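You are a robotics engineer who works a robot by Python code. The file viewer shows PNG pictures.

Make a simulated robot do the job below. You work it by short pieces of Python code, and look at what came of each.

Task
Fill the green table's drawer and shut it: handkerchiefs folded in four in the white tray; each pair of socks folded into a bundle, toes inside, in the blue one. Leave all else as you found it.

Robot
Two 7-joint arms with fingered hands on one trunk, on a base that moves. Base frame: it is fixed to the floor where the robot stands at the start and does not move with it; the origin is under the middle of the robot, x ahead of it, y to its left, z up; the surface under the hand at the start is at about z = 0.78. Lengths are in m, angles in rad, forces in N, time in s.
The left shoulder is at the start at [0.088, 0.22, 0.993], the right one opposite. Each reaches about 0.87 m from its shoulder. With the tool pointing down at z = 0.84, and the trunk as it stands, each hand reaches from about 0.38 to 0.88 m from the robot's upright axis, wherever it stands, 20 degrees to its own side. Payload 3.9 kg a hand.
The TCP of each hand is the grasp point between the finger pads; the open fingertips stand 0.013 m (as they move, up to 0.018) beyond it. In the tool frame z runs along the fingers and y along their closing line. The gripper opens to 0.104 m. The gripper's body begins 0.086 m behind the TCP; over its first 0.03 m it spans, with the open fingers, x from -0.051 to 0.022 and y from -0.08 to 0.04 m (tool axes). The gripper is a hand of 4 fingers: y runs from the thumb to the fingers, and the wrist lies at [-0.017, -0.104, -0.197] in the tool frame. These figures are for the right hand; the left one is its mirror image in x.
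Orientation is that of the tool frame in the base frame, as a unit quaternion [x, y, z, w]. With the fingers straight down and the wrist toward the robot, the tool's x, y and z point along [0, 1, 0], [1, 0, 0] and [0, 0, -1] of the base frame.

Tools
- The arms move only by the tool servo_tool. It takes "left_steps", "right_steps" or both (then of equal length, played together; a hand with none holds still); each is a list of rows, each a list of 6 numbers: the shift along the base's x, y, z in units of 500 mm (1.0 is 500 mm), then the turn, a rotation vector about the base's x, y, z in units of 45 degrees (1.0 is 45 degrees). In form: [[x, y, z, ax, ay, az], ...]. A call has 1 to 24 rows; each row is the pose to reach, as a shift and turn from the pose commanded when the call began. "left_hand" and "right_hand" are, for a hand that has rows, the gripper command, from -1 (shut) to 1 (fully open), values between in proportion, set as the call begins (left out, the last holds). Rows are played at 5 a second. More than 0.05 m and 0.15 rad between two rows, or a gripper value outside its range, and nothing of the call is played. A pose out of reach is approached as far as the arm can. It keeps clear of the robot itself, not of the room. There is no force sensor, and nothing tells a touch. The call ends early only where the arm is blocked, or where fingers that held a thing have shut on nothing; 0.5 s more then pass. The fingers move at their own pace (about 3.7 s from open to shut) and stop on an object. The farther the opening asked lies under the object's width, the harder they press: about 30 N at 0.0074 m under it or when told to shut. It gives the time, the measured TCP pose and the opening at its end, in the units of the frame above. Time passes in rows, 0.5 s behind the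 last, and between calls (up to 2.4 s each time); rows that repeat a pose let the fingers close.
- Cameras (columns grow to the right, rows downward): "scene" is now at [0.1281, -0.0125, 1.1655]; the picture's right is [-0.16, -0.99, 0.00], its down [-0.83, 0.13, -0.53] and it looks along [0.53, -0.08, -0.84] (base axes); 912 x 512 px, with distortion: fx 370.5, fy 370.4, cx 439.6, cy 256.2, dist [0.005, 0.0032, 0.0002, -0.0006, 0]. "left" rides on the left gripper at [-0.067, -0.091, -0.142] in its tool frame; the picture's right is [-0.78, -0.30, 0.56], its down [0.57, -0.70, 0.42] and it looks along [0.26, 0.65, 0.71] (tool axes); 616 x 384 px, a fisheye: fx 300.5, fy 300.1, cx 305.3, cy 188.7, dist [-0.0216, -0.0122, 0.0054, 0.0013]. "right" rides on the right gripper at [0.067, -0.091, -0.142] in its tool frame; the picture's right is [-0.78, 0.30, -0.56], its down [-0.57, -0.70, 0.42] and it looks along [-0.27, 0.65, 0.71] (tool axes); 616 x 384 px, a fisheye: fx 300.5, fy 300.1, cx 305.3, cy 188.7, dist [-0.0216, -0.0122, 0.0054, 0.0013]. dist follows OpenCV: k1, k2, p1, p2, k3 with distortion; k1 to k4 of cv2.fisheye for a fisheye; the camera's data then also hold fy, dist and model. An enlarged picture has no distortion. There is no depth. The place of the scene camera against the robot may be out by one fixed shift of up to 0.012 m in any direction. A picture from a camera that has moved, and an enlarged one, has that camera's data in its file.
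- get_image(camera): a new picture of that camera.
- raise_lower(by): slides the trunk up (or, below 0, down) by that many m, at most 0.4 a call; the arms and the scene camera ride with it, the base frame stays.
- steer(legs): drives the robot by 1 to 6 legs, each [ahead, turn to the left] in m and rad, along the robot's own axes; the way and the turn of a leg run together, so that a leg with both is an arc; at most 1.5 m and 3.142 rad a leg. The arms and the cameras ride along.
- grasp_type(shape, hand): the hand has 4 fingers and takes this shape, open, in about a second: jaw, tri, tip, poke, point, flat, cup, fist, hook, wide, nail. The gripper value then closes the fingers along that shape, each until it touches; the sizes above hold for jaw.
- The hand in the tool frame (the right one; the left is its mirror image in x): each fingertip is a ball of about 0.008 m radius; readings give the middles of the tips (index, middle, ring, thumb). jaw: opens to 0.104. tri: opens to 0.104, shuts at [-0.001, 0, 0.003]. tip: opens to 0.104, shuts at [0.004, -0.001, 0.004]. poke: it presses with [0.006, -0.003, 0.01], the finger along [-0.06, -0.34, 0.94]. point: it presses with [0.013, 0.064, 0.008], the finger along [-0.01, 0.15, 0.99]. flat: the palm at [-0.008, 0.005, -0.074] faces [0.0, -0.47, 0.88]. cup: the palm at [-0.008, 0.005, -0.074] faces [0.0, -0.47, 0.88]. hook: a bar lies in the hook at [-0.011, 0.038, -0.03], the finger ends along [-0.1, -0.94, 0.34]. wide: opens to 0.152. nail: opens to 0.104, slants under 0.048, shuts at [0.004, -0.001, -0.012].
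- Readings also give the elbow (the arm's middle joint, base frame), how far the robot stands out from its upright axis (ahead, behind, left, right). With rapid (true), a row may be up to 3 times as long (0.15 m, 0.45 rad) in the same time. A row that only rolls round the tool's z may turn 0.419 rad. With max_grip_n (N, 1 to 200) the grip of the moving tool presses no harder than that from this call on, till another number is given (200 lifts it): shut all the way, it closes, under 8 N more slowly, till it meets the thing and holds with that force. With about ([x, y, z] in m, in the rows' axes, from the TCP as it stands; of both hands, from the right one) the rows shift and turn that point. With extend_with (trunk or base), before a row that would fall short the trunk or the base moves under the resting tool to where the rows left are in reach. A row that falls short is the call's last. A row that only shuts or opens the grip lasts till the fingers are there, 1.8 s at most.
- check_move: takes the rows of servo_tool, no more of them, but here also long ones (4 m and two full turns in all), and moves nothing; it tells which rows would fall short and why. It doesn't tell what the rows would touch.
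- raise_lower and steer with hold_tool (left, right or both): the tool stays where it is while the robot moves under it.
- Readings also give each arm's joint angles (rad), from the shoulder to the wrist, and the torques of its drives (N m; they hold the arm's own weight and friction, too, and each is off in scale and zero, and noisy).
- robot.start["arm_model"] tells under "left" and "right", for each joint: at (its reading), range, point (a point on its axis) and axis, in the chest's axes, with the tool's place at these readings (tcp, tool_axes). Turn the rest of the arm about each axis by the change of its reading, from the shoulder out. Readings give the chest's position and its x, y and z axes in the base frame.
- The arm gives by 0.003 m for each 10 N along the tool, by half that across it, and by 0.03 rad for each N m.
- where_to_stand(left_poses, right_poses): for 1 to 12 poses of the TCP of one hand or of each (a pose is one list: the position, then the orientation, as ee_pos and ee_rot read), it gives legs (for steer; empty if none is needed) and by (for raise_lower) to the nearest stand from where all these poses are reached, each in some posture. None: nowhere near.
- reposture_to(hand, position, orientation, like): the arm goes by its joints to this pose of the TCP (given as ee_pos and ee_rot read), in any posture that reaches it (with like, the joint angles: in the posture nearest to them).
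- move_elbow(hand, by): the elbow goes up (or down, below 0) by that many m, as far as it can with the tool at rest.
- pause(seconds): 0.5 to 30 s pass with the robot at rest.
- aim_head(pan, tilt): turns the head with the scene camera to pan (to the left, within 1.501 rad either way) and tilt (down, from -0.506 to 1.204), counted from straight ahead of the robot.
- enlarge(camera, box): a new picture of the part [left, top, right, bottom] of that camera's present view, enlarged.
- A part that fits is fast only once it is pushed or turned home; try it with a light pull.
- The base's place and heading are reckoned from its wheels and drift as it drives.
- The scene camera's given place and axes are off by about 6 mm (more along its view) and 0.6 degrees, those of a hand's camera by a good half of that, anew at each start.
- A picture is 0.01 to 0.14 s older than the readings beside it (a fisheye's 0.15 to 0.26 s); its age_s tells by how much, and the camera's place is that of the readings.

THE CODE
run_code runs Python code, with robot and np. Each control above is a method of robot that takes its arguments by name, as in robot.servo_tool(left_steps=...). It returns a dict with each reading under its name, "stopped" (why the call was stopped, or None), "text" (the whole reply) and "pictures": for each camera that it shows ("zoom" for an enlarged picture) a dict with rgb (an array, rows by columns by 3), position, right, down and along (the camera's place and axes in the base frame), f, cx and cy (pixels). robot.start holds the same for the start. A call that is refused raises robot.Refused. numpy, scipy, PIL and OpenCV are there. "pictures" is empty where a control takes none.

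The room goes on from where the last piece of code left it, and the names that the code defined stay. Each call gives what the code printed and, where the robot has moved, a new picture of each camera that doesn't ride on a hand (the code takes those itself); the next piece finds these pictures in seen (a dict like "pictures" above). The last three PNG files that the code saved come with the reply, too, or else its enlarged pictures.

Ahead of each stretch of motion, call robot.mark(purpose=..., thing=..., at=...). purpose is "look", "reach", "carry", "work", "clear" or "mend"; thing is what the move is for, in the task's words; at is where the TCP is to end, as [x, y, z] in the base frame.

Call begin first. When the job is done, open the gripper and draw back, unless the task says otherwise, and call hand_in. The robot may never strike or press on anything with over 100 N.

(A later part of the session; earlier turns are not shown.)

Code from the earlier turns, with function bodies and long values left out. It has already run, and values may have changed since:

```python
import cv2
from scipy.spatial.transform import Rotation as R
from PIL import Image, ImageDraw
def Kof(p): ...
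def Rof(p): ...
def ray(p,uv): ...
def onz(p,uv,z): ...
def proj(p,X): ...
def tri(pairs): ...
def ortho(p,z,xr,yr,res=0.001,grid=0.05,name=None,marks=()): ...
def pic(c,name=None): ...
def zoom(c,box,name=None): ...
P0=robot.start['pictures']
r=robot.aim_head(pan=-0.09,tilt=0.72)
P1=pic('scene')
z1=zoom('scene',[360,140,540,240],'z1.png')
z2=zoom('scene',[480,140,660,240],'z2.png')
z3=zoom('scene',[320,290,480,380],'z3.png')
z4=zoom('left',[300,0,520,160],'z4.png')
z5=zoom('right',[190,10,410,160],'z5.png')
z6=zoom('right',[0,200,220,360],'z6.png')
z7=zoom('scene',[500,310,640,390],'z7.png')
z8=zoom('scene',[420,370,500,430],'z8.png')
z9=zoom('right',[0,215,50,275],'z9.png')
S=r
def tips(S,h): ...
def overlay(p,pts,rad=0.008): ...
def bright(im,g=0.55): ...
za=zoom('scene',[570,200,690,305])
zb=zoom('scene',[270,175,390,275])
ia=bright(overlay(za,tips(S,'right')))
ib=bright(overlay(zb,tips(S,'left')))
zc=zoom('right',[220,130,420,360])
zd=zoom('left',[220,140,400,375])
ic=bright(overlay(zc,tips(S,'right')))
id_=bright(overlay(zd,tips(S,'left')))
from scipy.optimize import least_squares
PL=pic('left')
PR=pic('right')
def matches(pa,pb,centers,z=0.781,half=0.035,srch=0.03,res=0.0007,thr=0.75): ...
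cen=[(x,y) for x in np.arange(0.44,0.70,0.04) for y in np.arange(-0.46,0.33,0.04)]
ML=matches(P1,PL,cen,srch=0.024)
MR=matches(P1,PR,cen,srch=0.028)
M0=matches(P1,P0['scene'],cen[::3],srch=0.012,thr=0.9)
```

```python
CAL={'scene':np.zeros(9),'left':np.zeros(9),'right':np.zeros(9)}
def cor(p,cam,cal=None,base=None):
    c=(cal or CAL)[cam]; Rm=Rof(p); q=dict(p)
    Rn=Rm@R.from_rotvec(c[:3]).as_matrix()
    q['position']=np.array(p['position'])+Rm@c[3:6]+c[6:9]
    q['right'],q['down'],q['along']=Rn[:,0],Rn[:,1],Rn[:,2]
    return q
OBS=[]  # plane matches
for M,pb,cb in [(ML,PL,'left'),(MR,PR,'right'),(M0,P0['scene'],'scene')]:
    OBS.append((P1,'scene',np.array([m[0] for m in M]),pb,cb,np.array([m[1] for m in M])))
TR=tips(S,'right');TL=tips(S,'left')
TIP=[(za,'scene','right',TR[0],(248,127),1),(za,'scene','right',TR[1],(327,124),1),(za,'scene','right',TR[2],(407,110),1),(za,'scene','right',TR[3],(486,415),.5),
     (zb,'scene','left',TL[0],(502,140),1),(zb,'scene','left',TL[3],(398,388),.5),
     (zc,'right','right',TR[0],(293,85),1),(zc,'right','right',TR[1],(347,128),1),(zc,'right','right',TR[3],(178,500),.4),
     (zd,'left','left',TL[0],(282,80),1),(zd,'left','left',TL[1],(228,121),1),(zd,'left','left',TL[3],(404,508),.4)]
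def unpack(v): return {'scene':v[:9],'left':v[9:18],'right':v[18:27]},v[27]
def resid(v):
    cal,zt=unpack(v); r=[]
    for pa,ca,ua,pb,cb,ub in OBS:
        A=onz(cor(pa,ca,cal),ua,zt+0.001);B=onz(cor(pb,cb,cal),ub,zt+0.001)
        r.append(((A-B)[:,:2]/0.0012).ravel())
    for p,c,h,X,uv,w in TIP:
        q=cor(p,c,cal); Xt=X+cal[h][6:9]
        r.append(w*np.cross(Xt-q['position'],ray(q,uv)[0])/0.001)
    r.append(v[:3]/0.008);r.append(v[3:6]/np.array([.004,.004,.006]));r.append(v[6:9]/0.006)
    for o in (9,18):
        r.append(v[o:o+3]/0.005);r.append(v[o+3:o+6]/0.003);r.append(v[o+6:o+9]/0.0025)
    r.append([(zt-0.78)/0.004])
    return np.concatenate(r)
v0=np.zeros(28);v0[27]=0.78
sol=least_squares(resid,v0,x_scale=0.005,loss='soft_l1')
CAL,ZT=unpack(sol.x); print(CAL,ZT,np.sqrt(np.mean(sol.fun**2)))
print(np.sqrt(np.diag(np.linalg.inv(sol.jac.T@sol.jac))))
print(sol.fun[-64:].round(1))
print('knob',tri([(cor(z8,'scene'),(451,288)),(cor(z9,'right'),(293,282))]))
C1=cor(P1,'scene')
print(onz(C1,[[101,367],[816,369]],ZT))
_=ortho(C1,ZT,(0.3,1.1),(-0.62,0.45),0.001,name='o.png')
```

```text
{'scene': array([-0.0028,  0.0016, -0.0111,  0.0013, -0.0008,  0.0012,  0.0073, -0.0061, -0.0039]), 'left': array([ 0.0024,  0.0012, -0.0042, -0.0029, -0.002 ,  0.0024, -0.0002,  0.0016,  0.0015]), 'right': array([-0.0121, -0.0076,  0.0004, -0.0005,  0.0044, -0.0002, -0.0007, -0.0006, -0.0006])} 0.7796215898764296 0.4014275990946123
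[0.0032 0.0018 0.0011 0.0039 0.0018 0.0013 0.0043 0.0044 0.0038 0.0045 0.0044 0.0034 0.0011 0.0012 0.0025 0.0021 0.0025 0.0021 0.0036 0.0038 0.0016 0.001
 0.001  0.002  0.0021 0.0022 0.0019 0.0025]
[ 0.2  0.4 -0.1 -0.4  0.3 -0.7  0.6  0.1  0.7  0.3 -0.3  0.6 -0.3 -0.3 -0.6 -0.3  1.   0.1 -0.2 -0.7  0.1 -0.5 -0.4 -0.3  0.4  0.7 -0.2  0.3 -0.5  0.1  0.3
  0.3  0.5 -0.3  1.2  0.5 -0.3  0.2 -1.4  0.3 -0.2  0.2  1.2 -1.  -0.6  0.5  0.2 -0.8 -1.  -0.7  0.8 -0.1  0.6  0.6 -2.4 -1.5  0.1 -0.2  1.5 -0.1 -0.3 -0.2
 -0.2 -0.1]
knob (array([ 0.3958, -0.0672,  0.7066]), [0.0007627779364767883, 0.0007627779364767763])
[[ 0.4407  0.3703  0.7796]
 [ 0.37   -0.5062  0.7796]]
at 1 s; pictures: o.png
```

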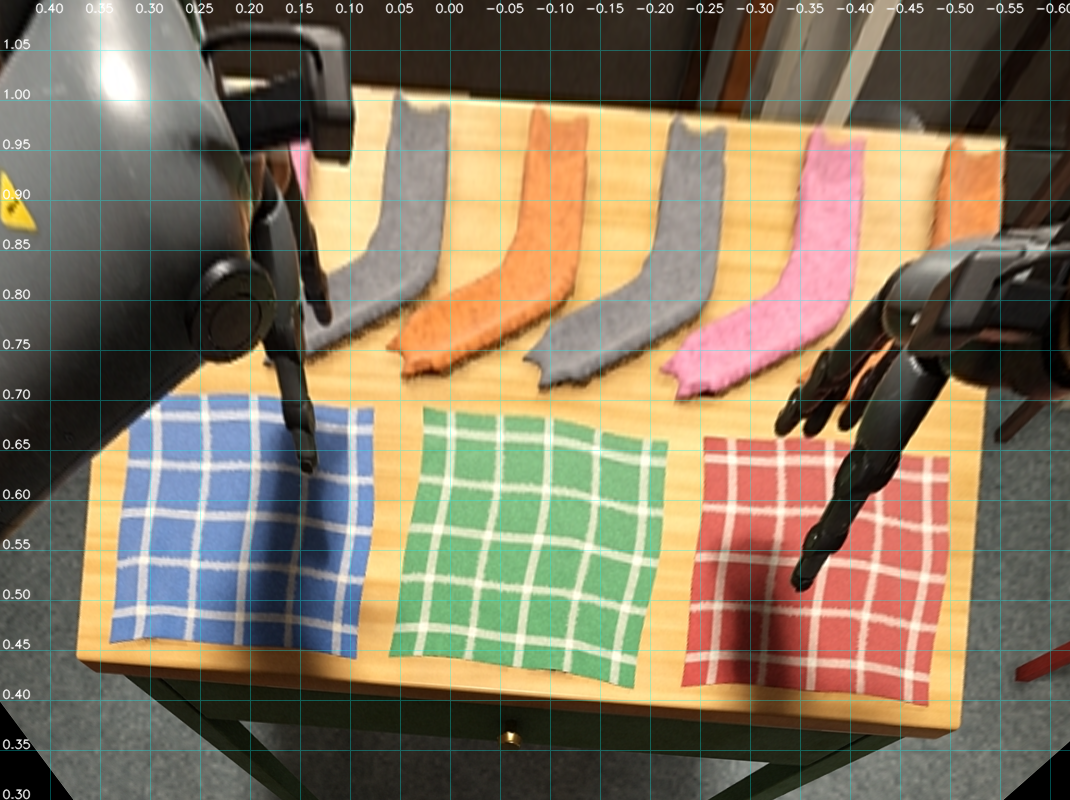

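```python
AM=robot.start['arm_model']
def fk(h,q,full=False):
    m=AM[h]; Rm=np.eye(3); t=np.zeros(3); pts=[];axs=[]
    for i in range(7):
        p=np.array(m['point'][i]);a=np.array(m['axis'][i]);a=a/np.linalg.norm(a)
        pts.append(Rm@p+t);axs.append(Rm@a)
        Ri=R.from_rotvec(SG[h][i]*a*(q[i]-m['at'][i])).as_matrix()
        t=Rm@(p-Ri@p)+t; Rm=Rm@Ri
    P=Rm@np.array(m['tcp'])+t; Q=Rm@np.array(m['tool_axes']).T
    return (P,Q,np.array(pts),np.array(axs)) if full else (P,Q)
SG={'left':np.ones(7),'right':np.ones(7)}
def ori(yaw=0,pitch=0,roll=0):
    # degrees. yaw: heading of tool y; pitch>0: fingers point forward (along heading); roll>0: fingers point to the left
    R0=np.array([[0,1,0],[1,0,0],[0,0,-1.]]).T
    return R.from_euler('z',yaw,degrees=True)*R.from_euler('x',roll,degrees=True)*R.from_euler('y',-pitch,degrees=True)*R.from_matrix(R0)
def ik(h,P,Q,q0,base=(0,0,0),cz=0.9823,it=60):
    Rb=R.from_euler('z',base[2]).as_matrix()
    Pc=Rb.T@(np.array(P)-[base[0],base[1],cz]); Qc=Rb.T@Q.as_matrix()
    rg=np.array(AM[h]['range']); q=np.array(q0,float); mid=rg.mean(1); half=(rg[:,1]-rg[:,0])/2
    for k in range(it):
        p,Rm,pts,axs=fk(h,q,True)
        e=np.r_[Pc-p,0.3*R.from_matrix(Qc@Rm.T).as_rotvec()]
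        J=np.r_[np.cross(axs,p-pts).T,0.3*axs.T]
        Ji=J.T@np.linalg.inv(J@J.T+1e-4*np.eye(6))
        u=(q-mid)/half; dq=Ji@e+((np.eye(7)-Ji@J)@(-0.15*u**5) if k<it-8 else 0)
        dq*=min(1,0.3/np.abs(dq).max()); q=np.clip(q+dq,rg[:,0]+0.02,rg[:,1]-0.02)
    p,Rm,pts,axs=fk(h,q,True)
    err=np.linalg.norm(np.r_[Pc-p,0.3*R.from_matrix(Qc@Rm.T).as_rotvec()])
    return q,err,np.minimum(q-rg[:,0],rg[:,1]-q).min(),pts
for h in ['left','right']:
    p,Q,pts,axs=fk(h,S[h+'_joint angles'],True); print(p,np.linalg.norm(pts[3]-pts[1]),np.linalg.norm(pts[5]-pts[3]))
def test(h,poses,base=(0,0,0),cz=0.9823,q=None):
    q=S[h+'_joint angles'] if q is None else q
    for P,o in poses:
        q,e,m,pts=ik(h,P,ori(*o),q,base,cz)
        print(h[0],np.round(P,2),o,'err %.3f marg %.2f'%(e,m),q.round(2),'elb',pts[3].round(2))
for cz in (0.98,1.13):
    print('cz',cz)
    test('left',[((0.67,0.01,0.79),(-20,0,0)),((0.45,0.04,0.79),(-20,30,0)),((0.69,0.31,0.79),(-20,0,0)),((0.47,0.32,0.79),(-20,30,0)),((0.65,-0.27,0.79),(-30,0,0)),((0.43,-0.25,0.79),(-30,30,0))],cz=cz)
    test('right',[((0.65,-0.2,0.79),(10,0,0)),((0.42,-0.17,0.79),(10,30,0)),((0.68,0.09,0.79),(20,0,0)),((0.46,0.11,0.79),(20,30,0)),((0.63,-0.48,0.79),(10,0,0)),((0.41,-0.46,0.79),(10,30,0))],cz=cz)
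```

```text
[ 0.6069  0.1104 -0.1216] 0.29073192231189293 0.35172508068145913
[ 0.4964 -0.2716 -0.1024] 0.2906717419295749 0.34252865701536506
cz 0.98
l [0.67 0.01 0.79] (-20, 0, 0) err 0.000 marg 0.83 [ 1.23  0.71 -1.11  1.63  0.93 -1.17  0.85] elb [ 0.35  0.33 -0.04]
l [0.45 0.04 0.79] (-20, 30, 0) err 0.038 marg 0.02 [ 0.34  0.95 -0.99  2.49 -0.25 -1.2   1.17] elb [ 0.17  0.44 -0.17]
l [0.69 0.31 0.79] (-20, 0, 0) err 0.000 marg 0.94 [ 0.94  1.19 -0.81  1.57  1.32 -1.02  0.21] elb [ 0.26  0.45 -0.02]
l [0.47 0.32 0.79] (-20, 30, 0) err 0.069 marg 0.02 [ 2.05  2.44 -2.55  2.31 -0.45  0.03  1.63] elb [-0.03  0.48  0.02]
l [ 0.65 -0.27  0.79] (-30, 0, 0) err 0.000 marg 0.28 [ 1.74 -0.12 -1.49  0.67  1.37 -0.91  0.75] elb [0.34 0.06 0.02]
l [ 0.43 -0.25  0.79] (-30, 30, 0) err 0.000 marg 0.57 [ 1.36  0.25 -1.57  1.95  0.06 -1.41  1.7 ] elb [ 0.37  0.19 -0.06]
r [ 0.65 -0.2   0.79] (10, 0, 0) err 0.000 marg 0.34 [ 1.28  1.24 -1.21  1.53 -1.77  0.94 -2.66] elb [ 0.28 -0.44  0.04]
r [ 0.42 -0.17  0.79] (10, 30, 0) err 0.347 marg 0.02 [ 1.51  2.55 -1.72  2.49 -2.81  0.57 -1.69] elb [-0.07 -0.45  0.1 ]
r [0.68 0.09 0.79] (20, 0, 0) err 0.000 marg 0.47 [ 1.67  0.48 -1.52  0.99 -1.67  0.9  -2.53] elb [ 0.38 -0.23  0.06]
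r [0.46 0.11 0.79] (20, 30, 0) err 0.000 marg 0.34 [ 2.16  0.49 -1.85  2.14 -2.53  1.24 -0.93] elb [ 0.33 -0.19  0.19]
r [ 0.63 -0.48  0.79] (10, 0, 0) err 0.680 marg 0.02 [ 2.95  1.89 -2.55  1.63 -2.84 -1.04 -0.23] elb [ 0.1  -0.49  0.13]
r [ 0.41 -0.46  0.79] (10, 30, 0) err 0.000 marg 0.13 [ 0.67  2.43 -1.42  2.09 -2.13 -0.52 -2.33] elb [ 0.01 -0.44  0.18]
cz 1.13
l [0.67 0.01 0.79] (-20, 0, 0) err 0.000 marg 0.96 [ 0.98  0.56 -1.16  1.45  0.66 -0.98  0.85] elb [ 0.33  0.31 -0.12]
l [0.45 0.04 0.79] (-20, 30, 0) err 0.000 marg 0.33 [ 0.12  0.86 -1.09  2.18 -0.68 -0.85  1.39] elb [ 0.12  0.42 -0.21]
l [0.69 0.31 0.79] (-20, 0, 0) err 0.000 marg 1.07 [ 0.96  1.13 -1.22  1.45  1.29 -0.62  0.26] elb [ 0.27  0.44 -0.04]
l [0.47 0.32 0.79] (-20, 30, 0) err 0.000 marg 0.47 [-0.55  1.08 -0.17  2.05 -0.27 -0.01  1.11] elb [-0.03  0.47 -0.12]
l [ 0.65 -0.27  0.79] (-30, 0, 0) err 0.022 marg 0.10 [ 1.54 -0.3  -1.9   0.45  1.53 -0.64  0.78] elb [ 0.31  0.04 -0.05]
l [ 0.43 -0.25  0.79] (-30, 30, 0) err 0.000 marg 0.54 [ 0.92  0.14 -1.66  1.62 -0.36 -1.21  1.69] elb [ 0.31  0.2  -0.18]
r [ 0.65 -0.2   0.79] (10, 0, 0) err 0.000 marg 0.47 [ 1.22  1.1  -1.47  1.41 -1.91  0.63 -2.53] elb [ 0.3  -0.42 -0.  ]
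r [ 0.42 -0.17  0.79] (10, 30, 0) err 0.208 marg 0.02 [ 0.15  1.43 -0.8   2.49 -2.84  1.04 -1.56] elb [ 0.12 -0.5  -0.06]
r [0.68 0.09 0.79] (20, 0, 0) err 0.000 marg 0.51 [ 1.46  0.32 -1.59  0.83 -1.81  0.7  -2.49] elb [ 0.38 -0.2  -0.02]
r [0.46 0.11 0.79] (20, 30, 0) err 0.000 marg 0.20 [ 2.08 -0.02 -2.17  1.89 -2.66  1.27 -0.49] elb [ 0.33 -0.07  0.11]
r [ 0.63 -0.48  0.79] (10, 0, 0) err 0.071 marg 0.02 [ 1.76  1.1  -2.55  1.16 -2.84 -0.35 -1.09] elb [ 0.3 -0.4  0.1]
r [ 0.41 -0.46  0.79] (10, 30, 0) err 0.000 marg 0.15 [ 0.51  1.97 -1.59  1.83 -1.81 -0.72 -2.85] elb [ 0.08 -0.5   0.09]
at 1 s; pictures: none, as the robot has not moved
```

```python
from scipy.spatial.transform import Slerp
from scipy.interpolate import PchipInterpolator, CubicSpline
CMD={}
def sync(r,hs=('left','right')):
    global S
    S=r
    for h in hs: CMD[h]=(np.array(r[h+'_ee_pos']),R.from_quat(r[h+'_ee_rot']))
def show(r=None,hs=('left','right')):
    r=r or S
    print('t',r['time_s'],'stopped:',r['stopped'],'base',r['robot x, y, heading'],'cz',r['chest position'][2])
    for h in hs:
        e=np.array(r[h+'_ee_pos'])-CMD[h][0]; a=(R.from_quat(r[h+'_ee_rot'])*CMD[h][1].inv()).magnitude()
        print(h,r[h+'_ee_pos'],'err',(e*1000).round(1),'ang %.3f'%a,'gap',r[h+'_finger_gap'],'q',np.round(r[h+'_joint angles'],2),'\n   tips',np.array(r[h+'_fingertips']).tolist(),'tipz',tips(r,h)[:,2].round(4))
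def gv(gap): return float(np.clip(2*gap/0.104-1,-1,1))
def ease(n):
    t=np.arange(1,n+1)/n; return 0.5*t+0.5*(3*t*t-2*t**3)
def path(h,wps,n=None,v=0.03,w=0.12,start=None,smooth=True):
    P0,Q0=start or CMD[h]
    Ps=[P0]+[np.array(a,float) for a,b in wps]; Qs=[Q0]
    for a,b in wps: Qs.append(Qs[-1] if b is None else b)
    d=[max(np.linalg.norm(Ps[i+1]-Ps[i])/v,(Qs[i+1]*Qs[i].inv()).magnitude()/w,1e-3) for i in range(len(wps))]
    s=np.r_[0,np.cumsum(d)]
    if n is None: n=max(1,int(np.ceil(s[-1]*1.05)))
    u=np.minimum(ease(n)*s[-1],s[-1])
    Pi=PchipInterpolator(s,np.array(Ps))(u) if (smooth and len(wps)>1) else np.stack([np.interp(u,s,np.array(Ps)[:,k]) for k in range(3)],1)
    Qi=Slerp(s,R.concatenate(Qs))(u)
    return [(Pi[i],Qi[i]) for i in range(n)]
def rows(h,poses):
    P0,Q0=CMD[h]
    return [[float(x) for x in np.r_[(np.array(P)-P0)/0.5,(Q*Q0.inv()).as_rotvec()/(np.pi/4)]] for P,Q in poses]
def play(L=None,Rr=None,gl=None,gr=None,quiet=False,**kw):
    global S
    n=max(len(L or []),len(Rr or []))
    if L: L=L+[L[-1]]*(n-len(L))
    if Rr: Rr=Rr+[Rr[-1]]*(n-len(Rr))
    k=int(np.ceil(n/24)); m=int(np.ceil(n/k))
    for i in range(0,n,m):
        a={}
        if L:
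            a['left_steps']=rows('left',L[i:i+m])
            if gl is not None: a['left_hand']=gv(gl)
        if Rr:
            a['right_steps']=rows('right',Rr[i:i+m])
            if gr is not None: a['right_hand']=gv(gr)
        r=robot.servo_tool(**a,**kw); S=r
        if L: CMD['left']=L[i:i+m][-1]
        if Rr: CMD['right']=Rr[i:i+m][-1]
        extra=[l for l in r['text'].split('\n') if not any(l.startswith(k) for k in ('time_s','left_','right_','trunk travel','robot x','stands out','chest ','head pan'))]
        if extra: print('NOTE',extra)
        if r['stopped']:
            show(r); sync(r,[h for h,x in (('left',L),('right',Rr)) if x]); raise RuntimeError('stopped: '+str(r['stopped']))
    if not quiet: show(r,[h for h,x in (('left',L),('right',Rr)) if x])
    return r
def check(L=None,Rr=None):
    a={}
    n=max(len(L or []),len(Rr or []))
    idx=np.unique(np.linspace(0,n-1,min(n,24)).round().astype(int))
    if L: a['left_steps']=rows('left',[L[min(i,len(L)-1)] for i in idx])
    if Rr: a['right_steps']=rows('right',[Rr[min(i,len(Rr)-1)] for i in idx])
    print(robot.check_move(**a)['text'])
def cp(p,cam):
    q=cor(p,cam); hd=S['robot x, y, heading'][2]; c=CAL[cam][6:9]
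    q['position']=q['position']-c+R.from_euler('z',hd).apply(c); return q
def cz_(cam,box,name=None): return cp(zoom(cam,box,name),cam)
def cpic(cam,name=None): return cp(pic(cam,name),cam)
G={'FL':onz(cor(z1,'scene'),(147,457),ZT),'FR':onz(cor(z1,'scene'),(850,488),ZT),'NL':onz(cor(z3,'scene'),(217,332),ZT),'NR':onz(cor(z7,'scene'),(335,301),ZT)}
print(G)
robot.mark(purpose='reach',thing='green handkerchief',at=[0.607,0.11,1.01])
r=robot.raise_lower(by=0.15); sync(r)
r=robot.grasp_type(shape='tip',hand='left'); r=robot.grasp_type(shape='tip',hand='right'); sync(r); show()
```

```text
{'FL': array([0.6929, 0.0264, 0.7796]), 'FR': array([ 0.6576, -0.219 ,  0.7796]), 'NL': array([0.4429, 0.0614, 0.7796]), 'NR': array([ 0.4111, -0.1838,  0.7796])}
t 5.3 stopped: None base [0.0004, 0.003, 0.001] cz 1.1325
left [0.6073, 0.1098, 1.0106] err [0. 0. 0.] ang 0.000 gap 0.0981 q [ 1.08  0.95 -0.84  2.    0.89 -1.56  1.13] 
   tips [[-0.0119, 0.0578, 0.0025], [0.0106, -0.0038, -0.0461], [0.03, -0.0069, -0.0542], [-0.0004, -0.0596, 0.0008]] tipz [1.0075 1.0568 1.0649 1.0104]
right [0.497, -0.272, 1.0296] err [0. 0. 0.] ang 0.000 gap 0.0983 q [ 0.37  1.5   0.    2.06 -1.82  1.37 -2.54] 
   tips [[0.0119, 0.0577, 0.0028], [-0.011, -0.003, -0.0418], [-0.0293, -0.0071, -0.0497], [-0.0007, -0.06, 0.0014]] tipz [1.0272 1.0714 1.0792 1.0279]
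at 5 s; pictures: scene
```

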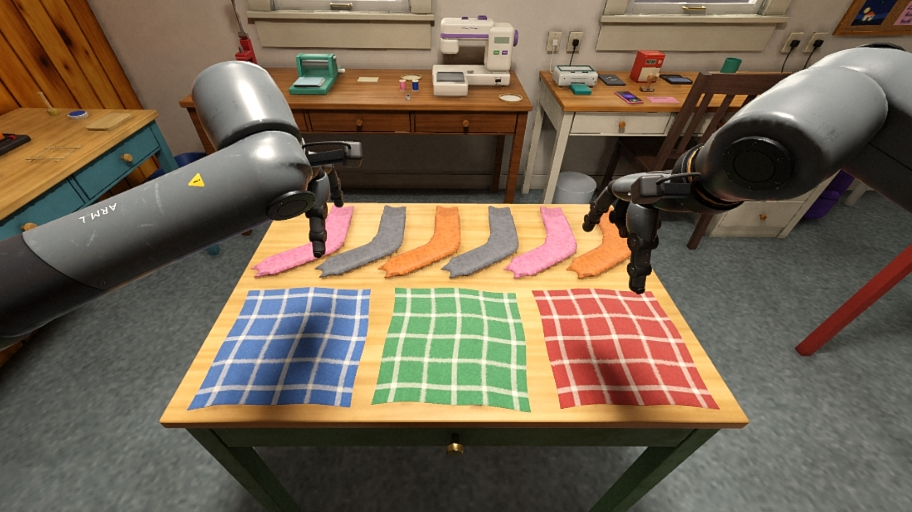

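```python
P2=pic('scene'); PL2=pic('left'); PR2=pic('right')
def addobs(pa,ca,pb,cb,centers,**kw):
    qa,qb=cor(pa,ca),cor(pb,cb)
    M=matches(qa,qb,centers,z=ZT+0.001,**kw)
    if M:
        OBS.append((pa,ca,np.array([m[0] for m in M]),pb,cb,np.array([m[1] for m in M])))
        d=np.array([m[3]-m[2] for m in M]); print(ca,cb,len(M),d.mean(0),d.std(0))
addobs(P2,'scene',P1,'scene',cen[::2],srch=0.012,thr=0.9)
addobs(P2,'scene',PL2,'left',cen,srch=0.014,thr=0.85)
addobs(P2,'scene',PR2,'right',cen,srch=0.014,thr=0.85)
sol=least_squares(resid,sol.x,x_scale=0.005,loss='soft_l1')
CAL,ZT=unpack(sol.x); print(CAL,ZT,np.sqrt(np.mean(sol.fun**2)))
print(np.sqrt(np.diag(np.linalg.inv(sol.jac.T@sol.jac))))
C2=cor(P2,'scene')
_=ortho(C2,ZT,(0.3,1.1),(-0.62,0.45),0.001,name='o.png')
```

```text
scene scene 47 [-0.001 -0.     0.   ] [0.0003 0.0007 0.    ]
scene left 44 [-0.0024 -0.0001  0.    ] [0.0005 0.0004 0.    ]
scene right 80 [-0.0003  0.0006  0.    ] [0.0004 0.0003 0.    ]
{'scene': array([-0.0023,  0.0021, -0.0113,  0.0013, -0.0012,  0.0023,  0.0035, -0.0045, -0.0014]), 'left': array([ 0.0077, -0.003 , -0.009 , -0.002 , -0.001 ,  0.0033,  0.    ,  0.0032,  0.0017]), 'right': array([-0.013 , -0.0082,  0.0008, -0.    ,  0.0043, -0.0007, -0.0006, -0.0016, -0.0003])} 0.7775920275444874 0.3425412658198116
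[0.0014 0.0014 0.0009 0.0038 0.0017 0.0009 0.0027 0.0044 0.0026 0.002  0.0021 0.0018 0.0008 0.0008 0.0026 0.0021 0.0028 0.0022 0.0017 0.0015 0.0011 0.0007
 0.0007 0.002  0.0021 0.0027 0.0019 0.0021]
at 5 s; pictures: o.png
```

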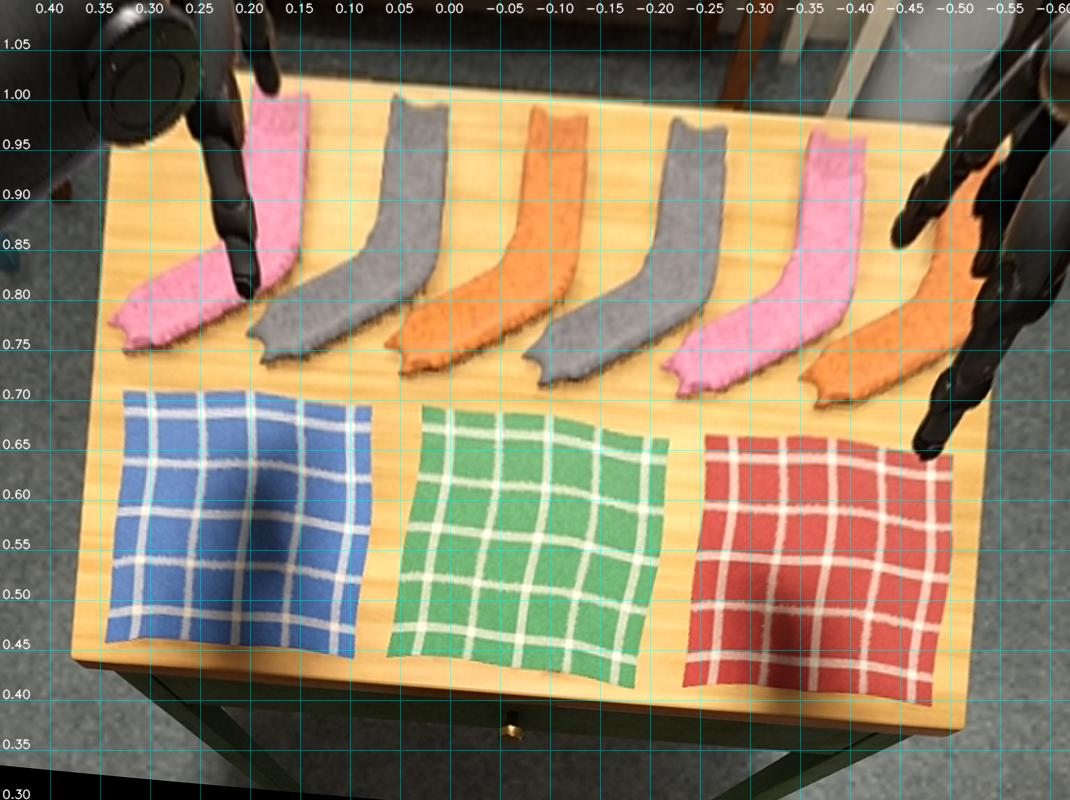

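```python
G={'FL':onz(cor(z1,'scene'),(147,457),ZT+.001),'FR':onz(cor(z1,'scene'),(850,488),ZT+.001),'NL':onz(cor(z3,'scene'),(217,332),ZT+.001),'NR':onz(cor(z7,'scene'),(335,301),ZT+.001)}
print(G)
def unit(v): v=np.array(v,float); return v/np.linalg.norm(v)
UP=np.array([0,0,1.])
ex=unit(G['FL']+G['FR']-G['NL']-G['NR']); ey=np.cross(UP,ex); hd=np.degrees(np.arctan2(ex[1],ex[0])); print(hd)
gL=G['FL']-0.015*ex-0.018*ey; gR=G['FR']-0.015*ex+0.018*ey
QL=ori(hd-20); QR=ori(hd+20)
def at(p,z): return np.array([p[0],p[1],z])
q,e,m,_=ik('right',at(gR,0.89),QR,[1.0,0.9,-1.1,1.5,1.0,-0.9,0.7],cz=1.1325); print(q,e,m)
robot.mark(purpose='reach',thing='green handkerchief, far corners',at=at(gR,0.89).tolist())
r=robot.reposture_to(hand='right',position=at(gR,0.89).tolist(),orientation=QR.as_quat().tolist(),like=q.tolist())
sync(r); show()
print(fk('right',r['right_joint angles'])[0]+r['chest position'])
robot.mark(purpose='reach',thing='green handkerchief, far corners',at=at(gL,0.815).tolist())
play(path('left',[(at(gL,0.86),QL),(at(gL,0.815),QL)],n=12),path('right',[(at(gR,0.815),QR)],n=12),gl=0.03,gr=0.03)
a=cpic('left');b=cpic('right'); Image.fromarray(np.hstack([a['rgb'],b['rgb']])).save('h.png')
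```

```text
{'FL': array([0.6946, 0.0278, 0.7786]), 'FR': array([ 0.6591, -0.2197,  0.7786]), 'NL': array([0.4426, 0.0632, 0.7786]), 'NR': array([ 0.4105, -0.184 ,  0.7786])}
-8.073992367020725
[ 0.949   1.1595 -1.0429  1.8632  0.935  -0.9943  0.8264] 5.441345686864608e-16 0.6501146836871559
t 9.6 stopped: None base [0.0004, 0.003, 0.001] cz 1.1313
left [0.6072, 0.1098, 1.0108] err [0. 0. 0.] ang 0.000 gap 0.0981 q [ 1.08  0.95 -0.84  2.    0.89 -1.56  1.13] 
   tips [[-0.0119, 0.0578, 0.0025], [0.0106, -0.0038, -0.0461], [0.03, -0.0069, -0.0542], [-0.0004, -0.0596, 0.0008]] tipz [1.0077 1.057  1.0651 1.0106]
right [0.6468, -0.1995, 0.8896] err [0. 0. 0.] ang 0.000 gap 0.0981 q [ 0.93  1.14 -1.01  1.86  0.93 -1.02  0.81] 
   tips [[0.0119, 0.0577, 0.0028], [-0.011, -0.0042, -0.0463], [-0.0297, -0.0069, -0.0542], [-0.0007, -0.06, 0.0014]] tipz [0.8865 0.9359 0.9439 0.8885]
[ 0.647  -0.2     0.8899]
NOTE ["left joints allow a turn about the tool's z of: [1.222, -1.745]", "right joints allow a turn about the tool's z of: [2.618, -1.92]"]
t 12.5 stopped: None base [0.0004, 0.003, 0.001] cz 1.1327
left [0.6775, 0.0124, 0.8147] err [ 0.2  0.3 -0.3] ang 0.005 gap 0.0283 q [ 1.01  0.58 -1.11  1.45  0.79 -0.96  0.63] 
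   tips [[-0.0092, 0.0224, 0.0039], [0.0106, -0.0038, -0.0461], [0.03, -0.0069, -0.0542], [-0.0001, -0.0238, 0.0028]] tipz [0.8107 0.8608 0.869  0.812 ]
right [0.6469, -0.2002, 0.8148] err [ 0.1 -0.5 -0.2] ang 0.004 gap 0.0283 q [ 0.82  1.06 -1.06  1.77  0.77 -0.9   0.84] 
   tips [[0.0084, 0.022, 0.0038], [-0.0117, -0.0031, -0.0466], [-0.0297, -0.0069, -0.0542], [0.0, -0.0245, 0.0029]] tipz [0.811  0.8614 0.8691 0.8118]
at 12 s; pictures: scene, h.png
```

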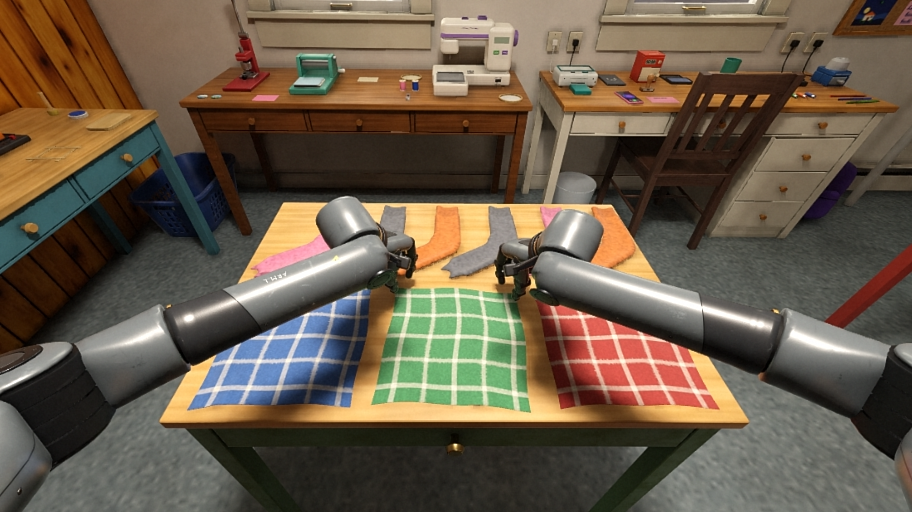

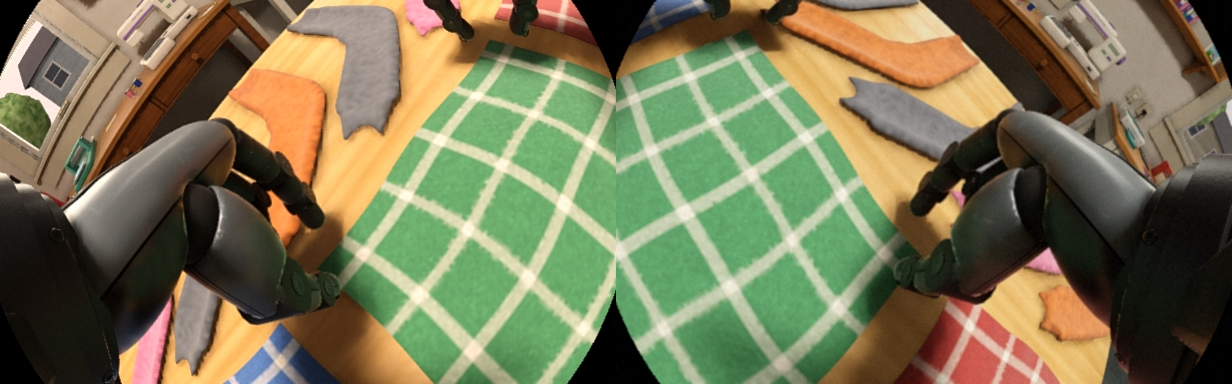

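```python
def tipview(name='h.png',extra=()):
    ims=[];ps=[]
    for c,box in (('left',[250,170,400,320]),('right',[216,170,366,320])):
        p=cz_(c,box); ps.append(p)
        T=tips(S,c)[[0,3]]+CAL[c][6:9]
        ims.append(bright(overlay(p,list(T)+list(extra),0.008),0.7))
    Image.fromarray(np.hstack(ims)).save(name); return ps
def crossview(name='x.png',w=55,draw=True,dz=0):
    ims=[];ps=[]
    for c,o in (('left','right'),('right','left')):
        p0=cpic(c); u,v=proj(p0,np.array(S[o+'_ee_pos'])+[0,0,dz])[0]
        u=np.clip(u,w,616-w); v=np.clip(v,w,384-w)
        p=cz_(c,[u-w,v-w,u+w,v+w]); ps.append(p)
        ims.append(bright(overlay(p,list(tips(S,o)[[0,3]]+CAL[o][6:9]) if draw else []),0.7))
    Image.fromarray(np.hstack(ims)).save(name); return ps
ps=tipview(); px=crossview()
Image.fromarray(np.hstack([ortho(a,ZT,(0.55,0.8),(-0.3,0.1),0.0007,grid=0),ortho(b,ZT,(0.55,0.8),(-0.3,0.1),0.0007,grid=0)])).save('o.png')
print(proj(px[0],G['FR']),proj(px[1],G['FL']))
```

```text
[[236.4494 316.6344]] [[362.785  273.6889]]
at 12 s; pictures: h.png, x.png, o.png
```

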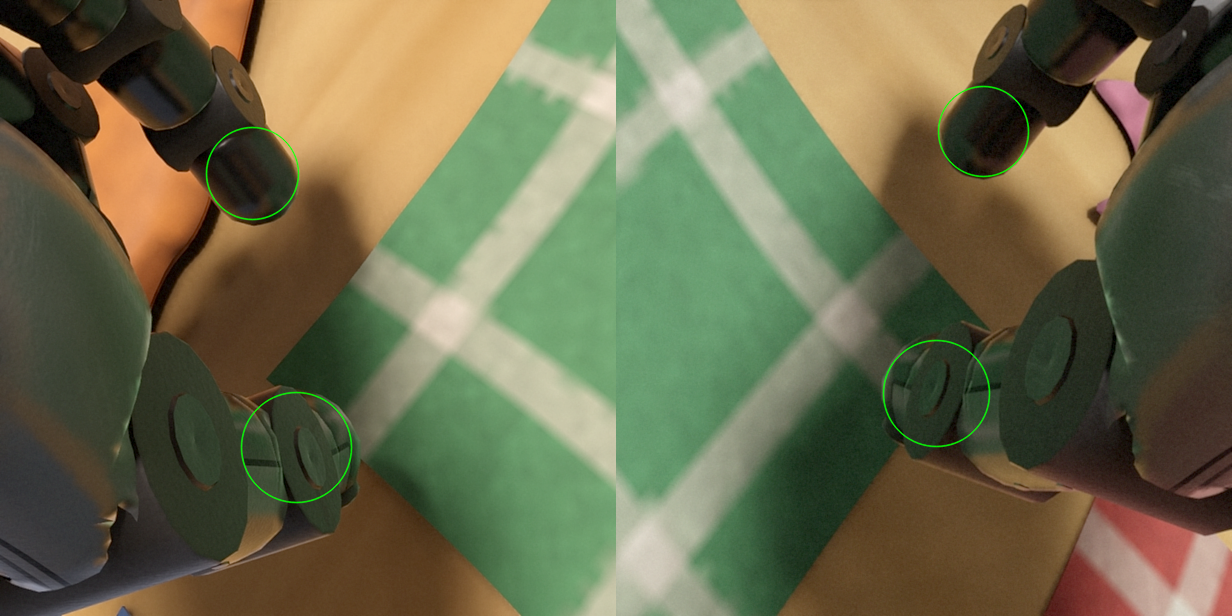

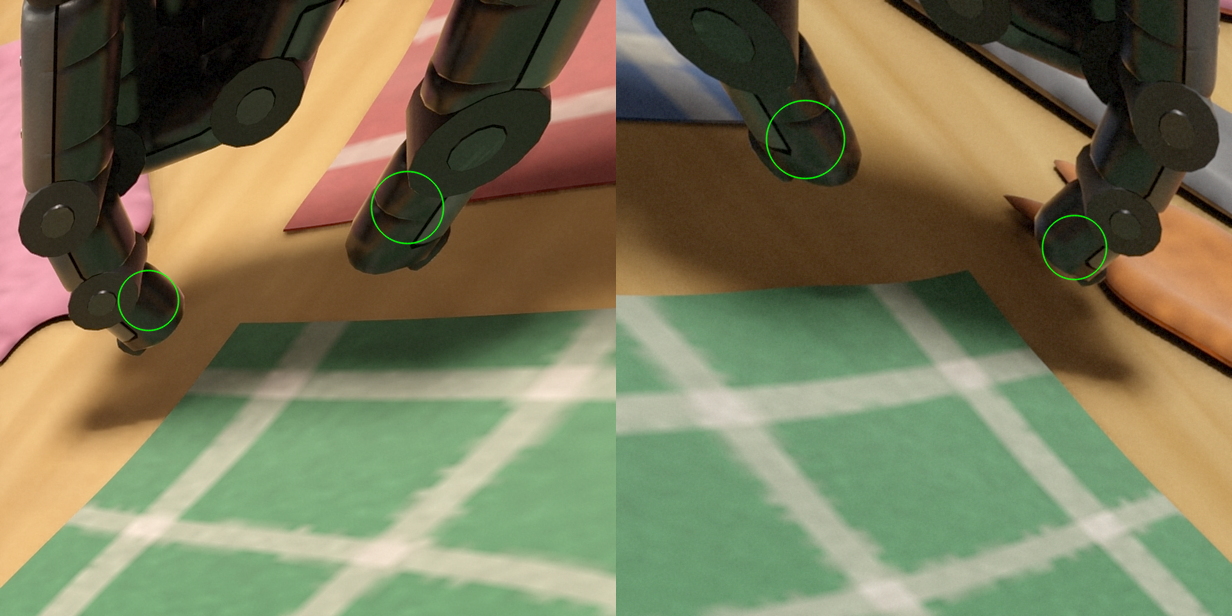

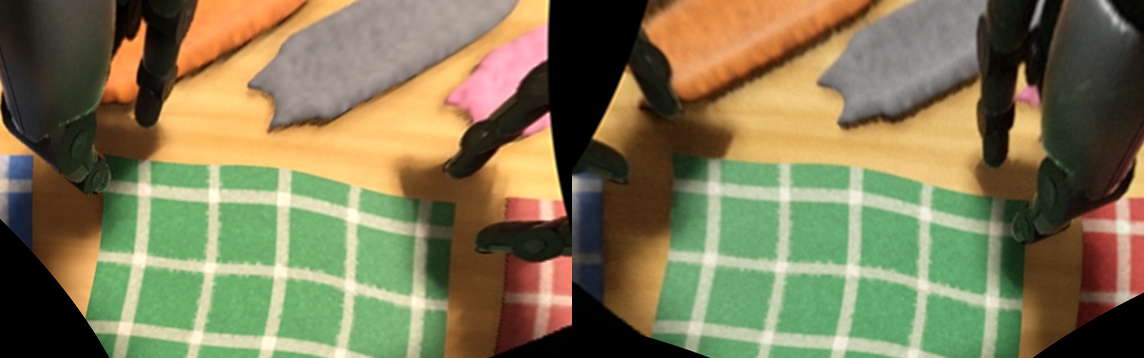

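```python
robot.mark(purpose='reach',thing='green handkerchief, far corners',at=at(gL,0.788).tolist())
t0={h:np.array(S[h+'_joint torques']) for h in ('left','right')}
play(path('left',[(at(gL,0.788),QL)],n=5),path('right',[(at(gR,0.790),QR)],n=5))
for h in t0: print(h,np.array(S[h+'_joint torques'])-t0[h])
ps=tipview(); px=crossview(draw=False)
```

```text
NOTE ["left joints allow a turn about the tool's z of: [1.047, -1.745]", "right joints allow a turn about the tool's z of: [2.443, -1.745]"]
t 13.9 stopped: None base [0.0004, 0.003, 0.001] cz 1.1331
left [0.677, 0.0126, 0.7885] err [-0.3  0.5  0.5] ang 0.003 gap 0.0283 q [ 0.98  0.56 -1.13  1.4   0.76 -0.91  0.63] 
   tips [[-0.0092, 0.0224, 0.0039], [0.0106, -0.0038, -0.0461], [0.03, -0.0069, -0.0542], [-0.0001, -0.0238, 0.0028]] tipz [0.7846 0.8346 0.8428 0.7857]
right [0.6472, -0.1999, 0.7943] err [ 0.4 -0.2  4.3] ang 0.007 gap 0.0284 q [ 0.79  1.03 -1.07  1.73  0.73 -0.87  0.85] 
   tips [[0.0084, 0.022, 0.0038], [-0.0117, -0.0031, -0.0466], [-0.0297, -0.0069, -0.0542], [-0.0005, -0.0227, 0.0031]] tipz [0.7906 0.8409 0.8486 0.7911]
left [ 0.07 -1.45 -0.56  0.16  0.07  0.15  0.04]
right [-2.97 -0.56 -3.   -0.02  0.79 -0.52 -0.09]
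at 14 s; pictures: scene, h.png, x.png
```

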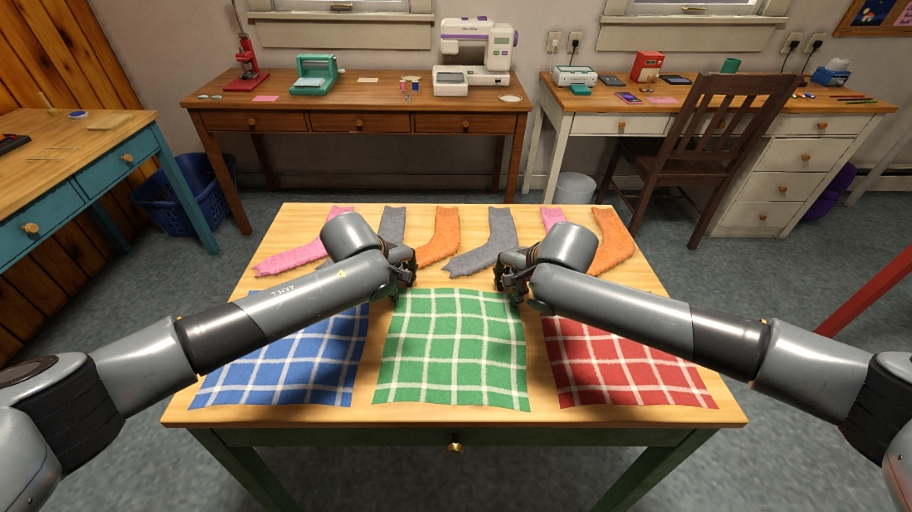

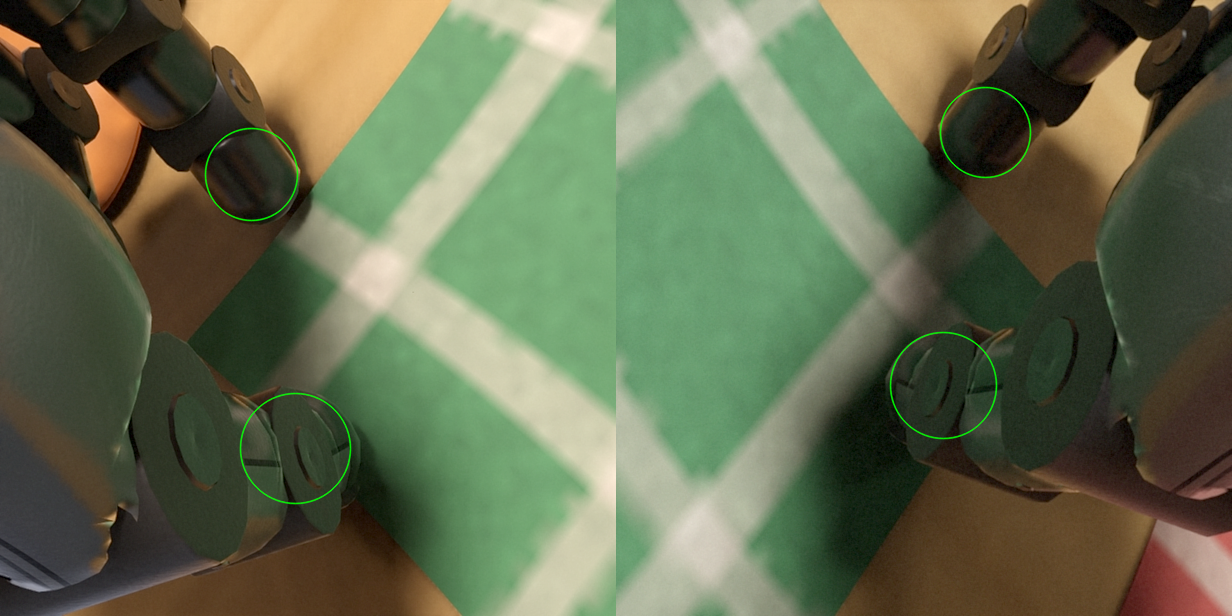

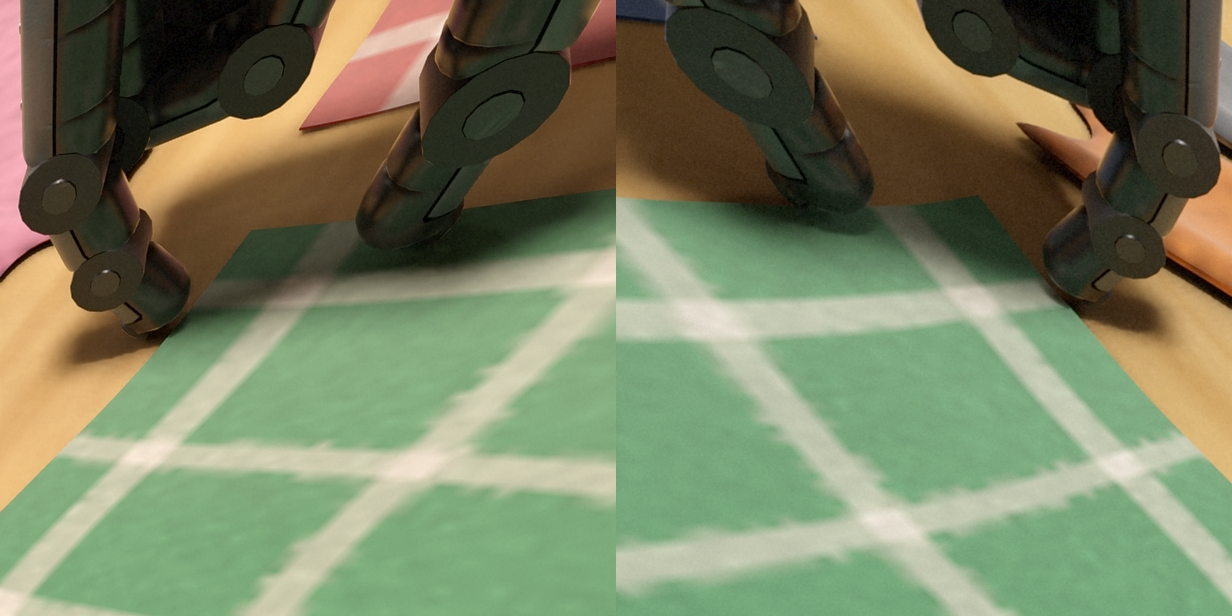

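```python
_play=play
import io,contextlib
def play(*a,**k):
    buf=io.StringIO()
    try:
        with contextlib.redirect_stdout(buf): r=_play(*a,**k)
    finally:
        for l in buf.getvalue().split('\n'):
            if l.startswith('NOTE'):
                x=[s for s in eval(l[5:]) if 'joints allow a turn' not in s]
                if x: print('NOTE',x)
            elif l: print(l)
    return r
robot.mark(purpose='work',thing='green handkerchief: pinch the far corners',at=at(gL,0.7855).tolist())
play([(at(gL,0.7855),QL)]*6,[(at(gR,0.7925),QR)]*6,gl=0,gr=0)
ps=tipview(); px=crossview(draw=False)
```

```text
t 15.6 stopped: None base [0.0004, 0.003, 0.001] cz 1.1326
left [0.6767, 0.0116, 0.7886] err [-0.6 -0.5  3.1] ang 0.003 gap 0.0 q [ 0.98  0.55 -1.13  1.4   0.76 -0.91  0.63] 
   tips [[-0.007, 0.0037, 0.004], [0.0106, -0.0038, -0.0461], [0.03, -0.0069, -0.0542], [0.0007, -0.0059, 0.0039]] tipz [0.7846 0.8347 0.8429 0.7847]
right [0.646, -0.1992, 0.7951] err [-0.8  0.5  2.6] ang 0.007 gap 0.0 q [ 0.79  1.03 -1.07  1.74  0.73 -0.87  0.85] 
   tips [[0.0073, 0.0028, 0.0048], [-0.0117, -0.0031, -0.0466], [-0.0297, -0.0069, -0.0542], [0.0005, -0.0088, 0.004]] tipz [0.7903 0.8417 0.8493 0.791 ]
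at 17 s; pictures: scene, h.png, x.png
```

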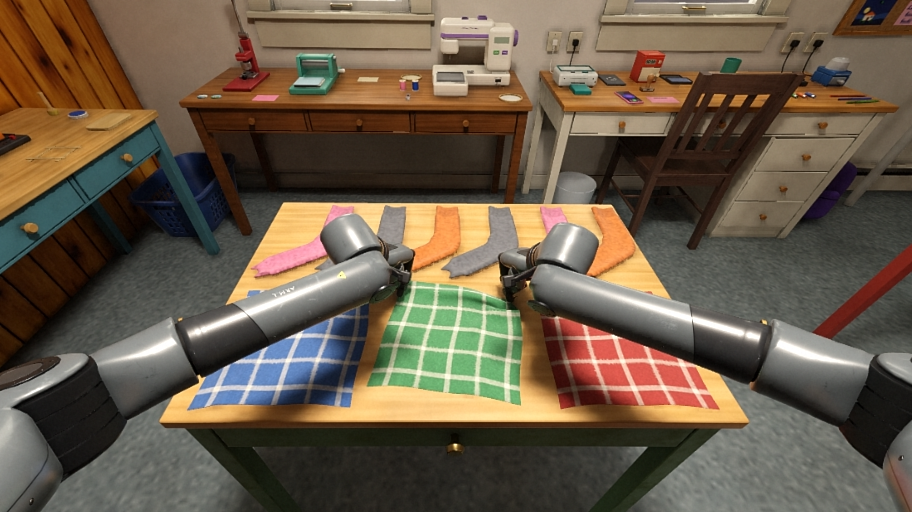

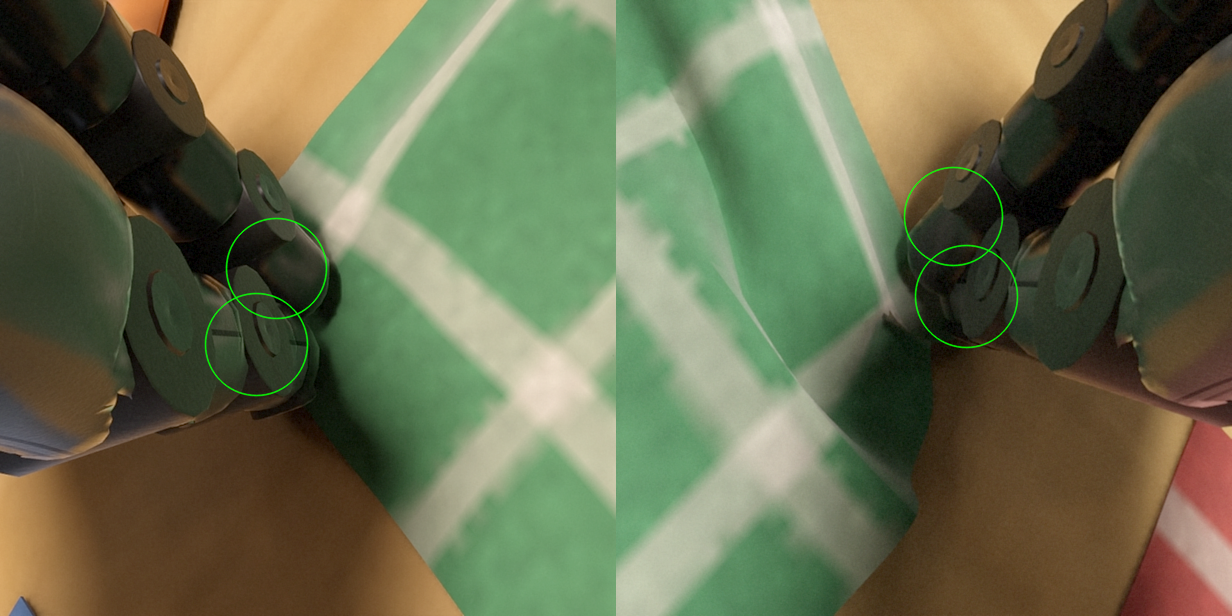

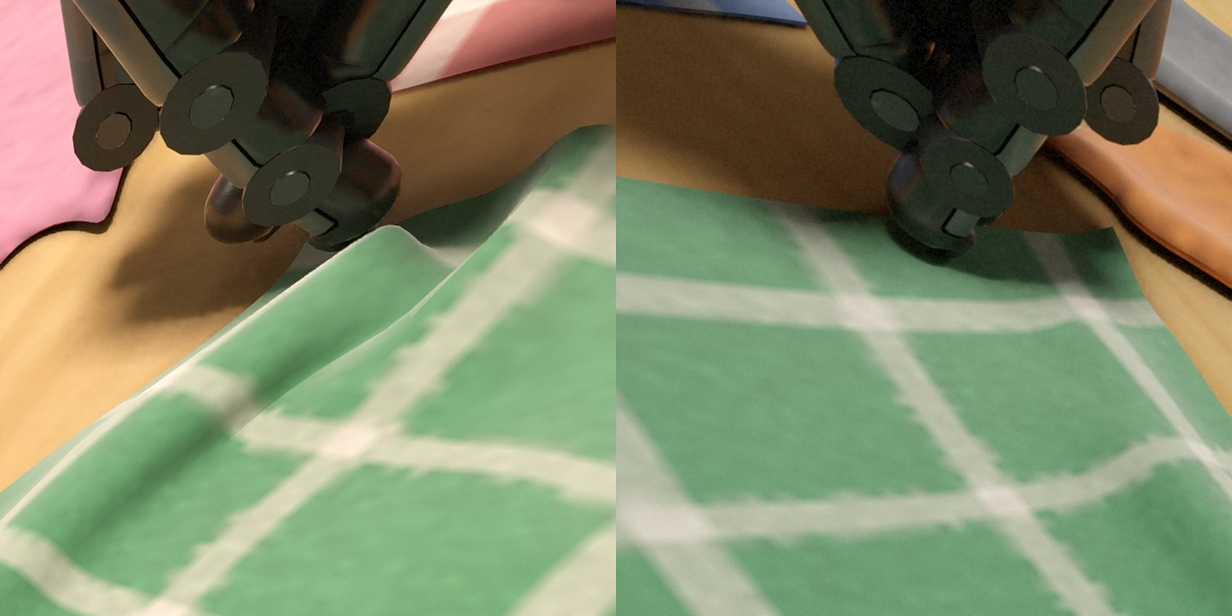

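```python
za=cz_('scene',[350,260,560,420],'a.png')
a=cpic('left');b=cpic('right'); Image.fromarray(np.hstack([a['rgb'],b['rgb']])).save('h.png')
ims=[]
for c,o in (('left','right'),('right','left')):
    p0=cpic(c); u,v=proj(p0,np.array(S[o+'_ee_pos']))[0]; w=28
    p=cz_(c,[u-w,max(0,v-w),u+w,max(0,v-w)+2*w]); ims.append(bright(overlay(p,list(tips(S,o)[[0,3]]+CAL[o][6:9])),0.5))
Image.fromarray(np.hstack(ims)).save('x.png')
```

```text
at 20 s; pictures: a.png, h.png, x.png
```

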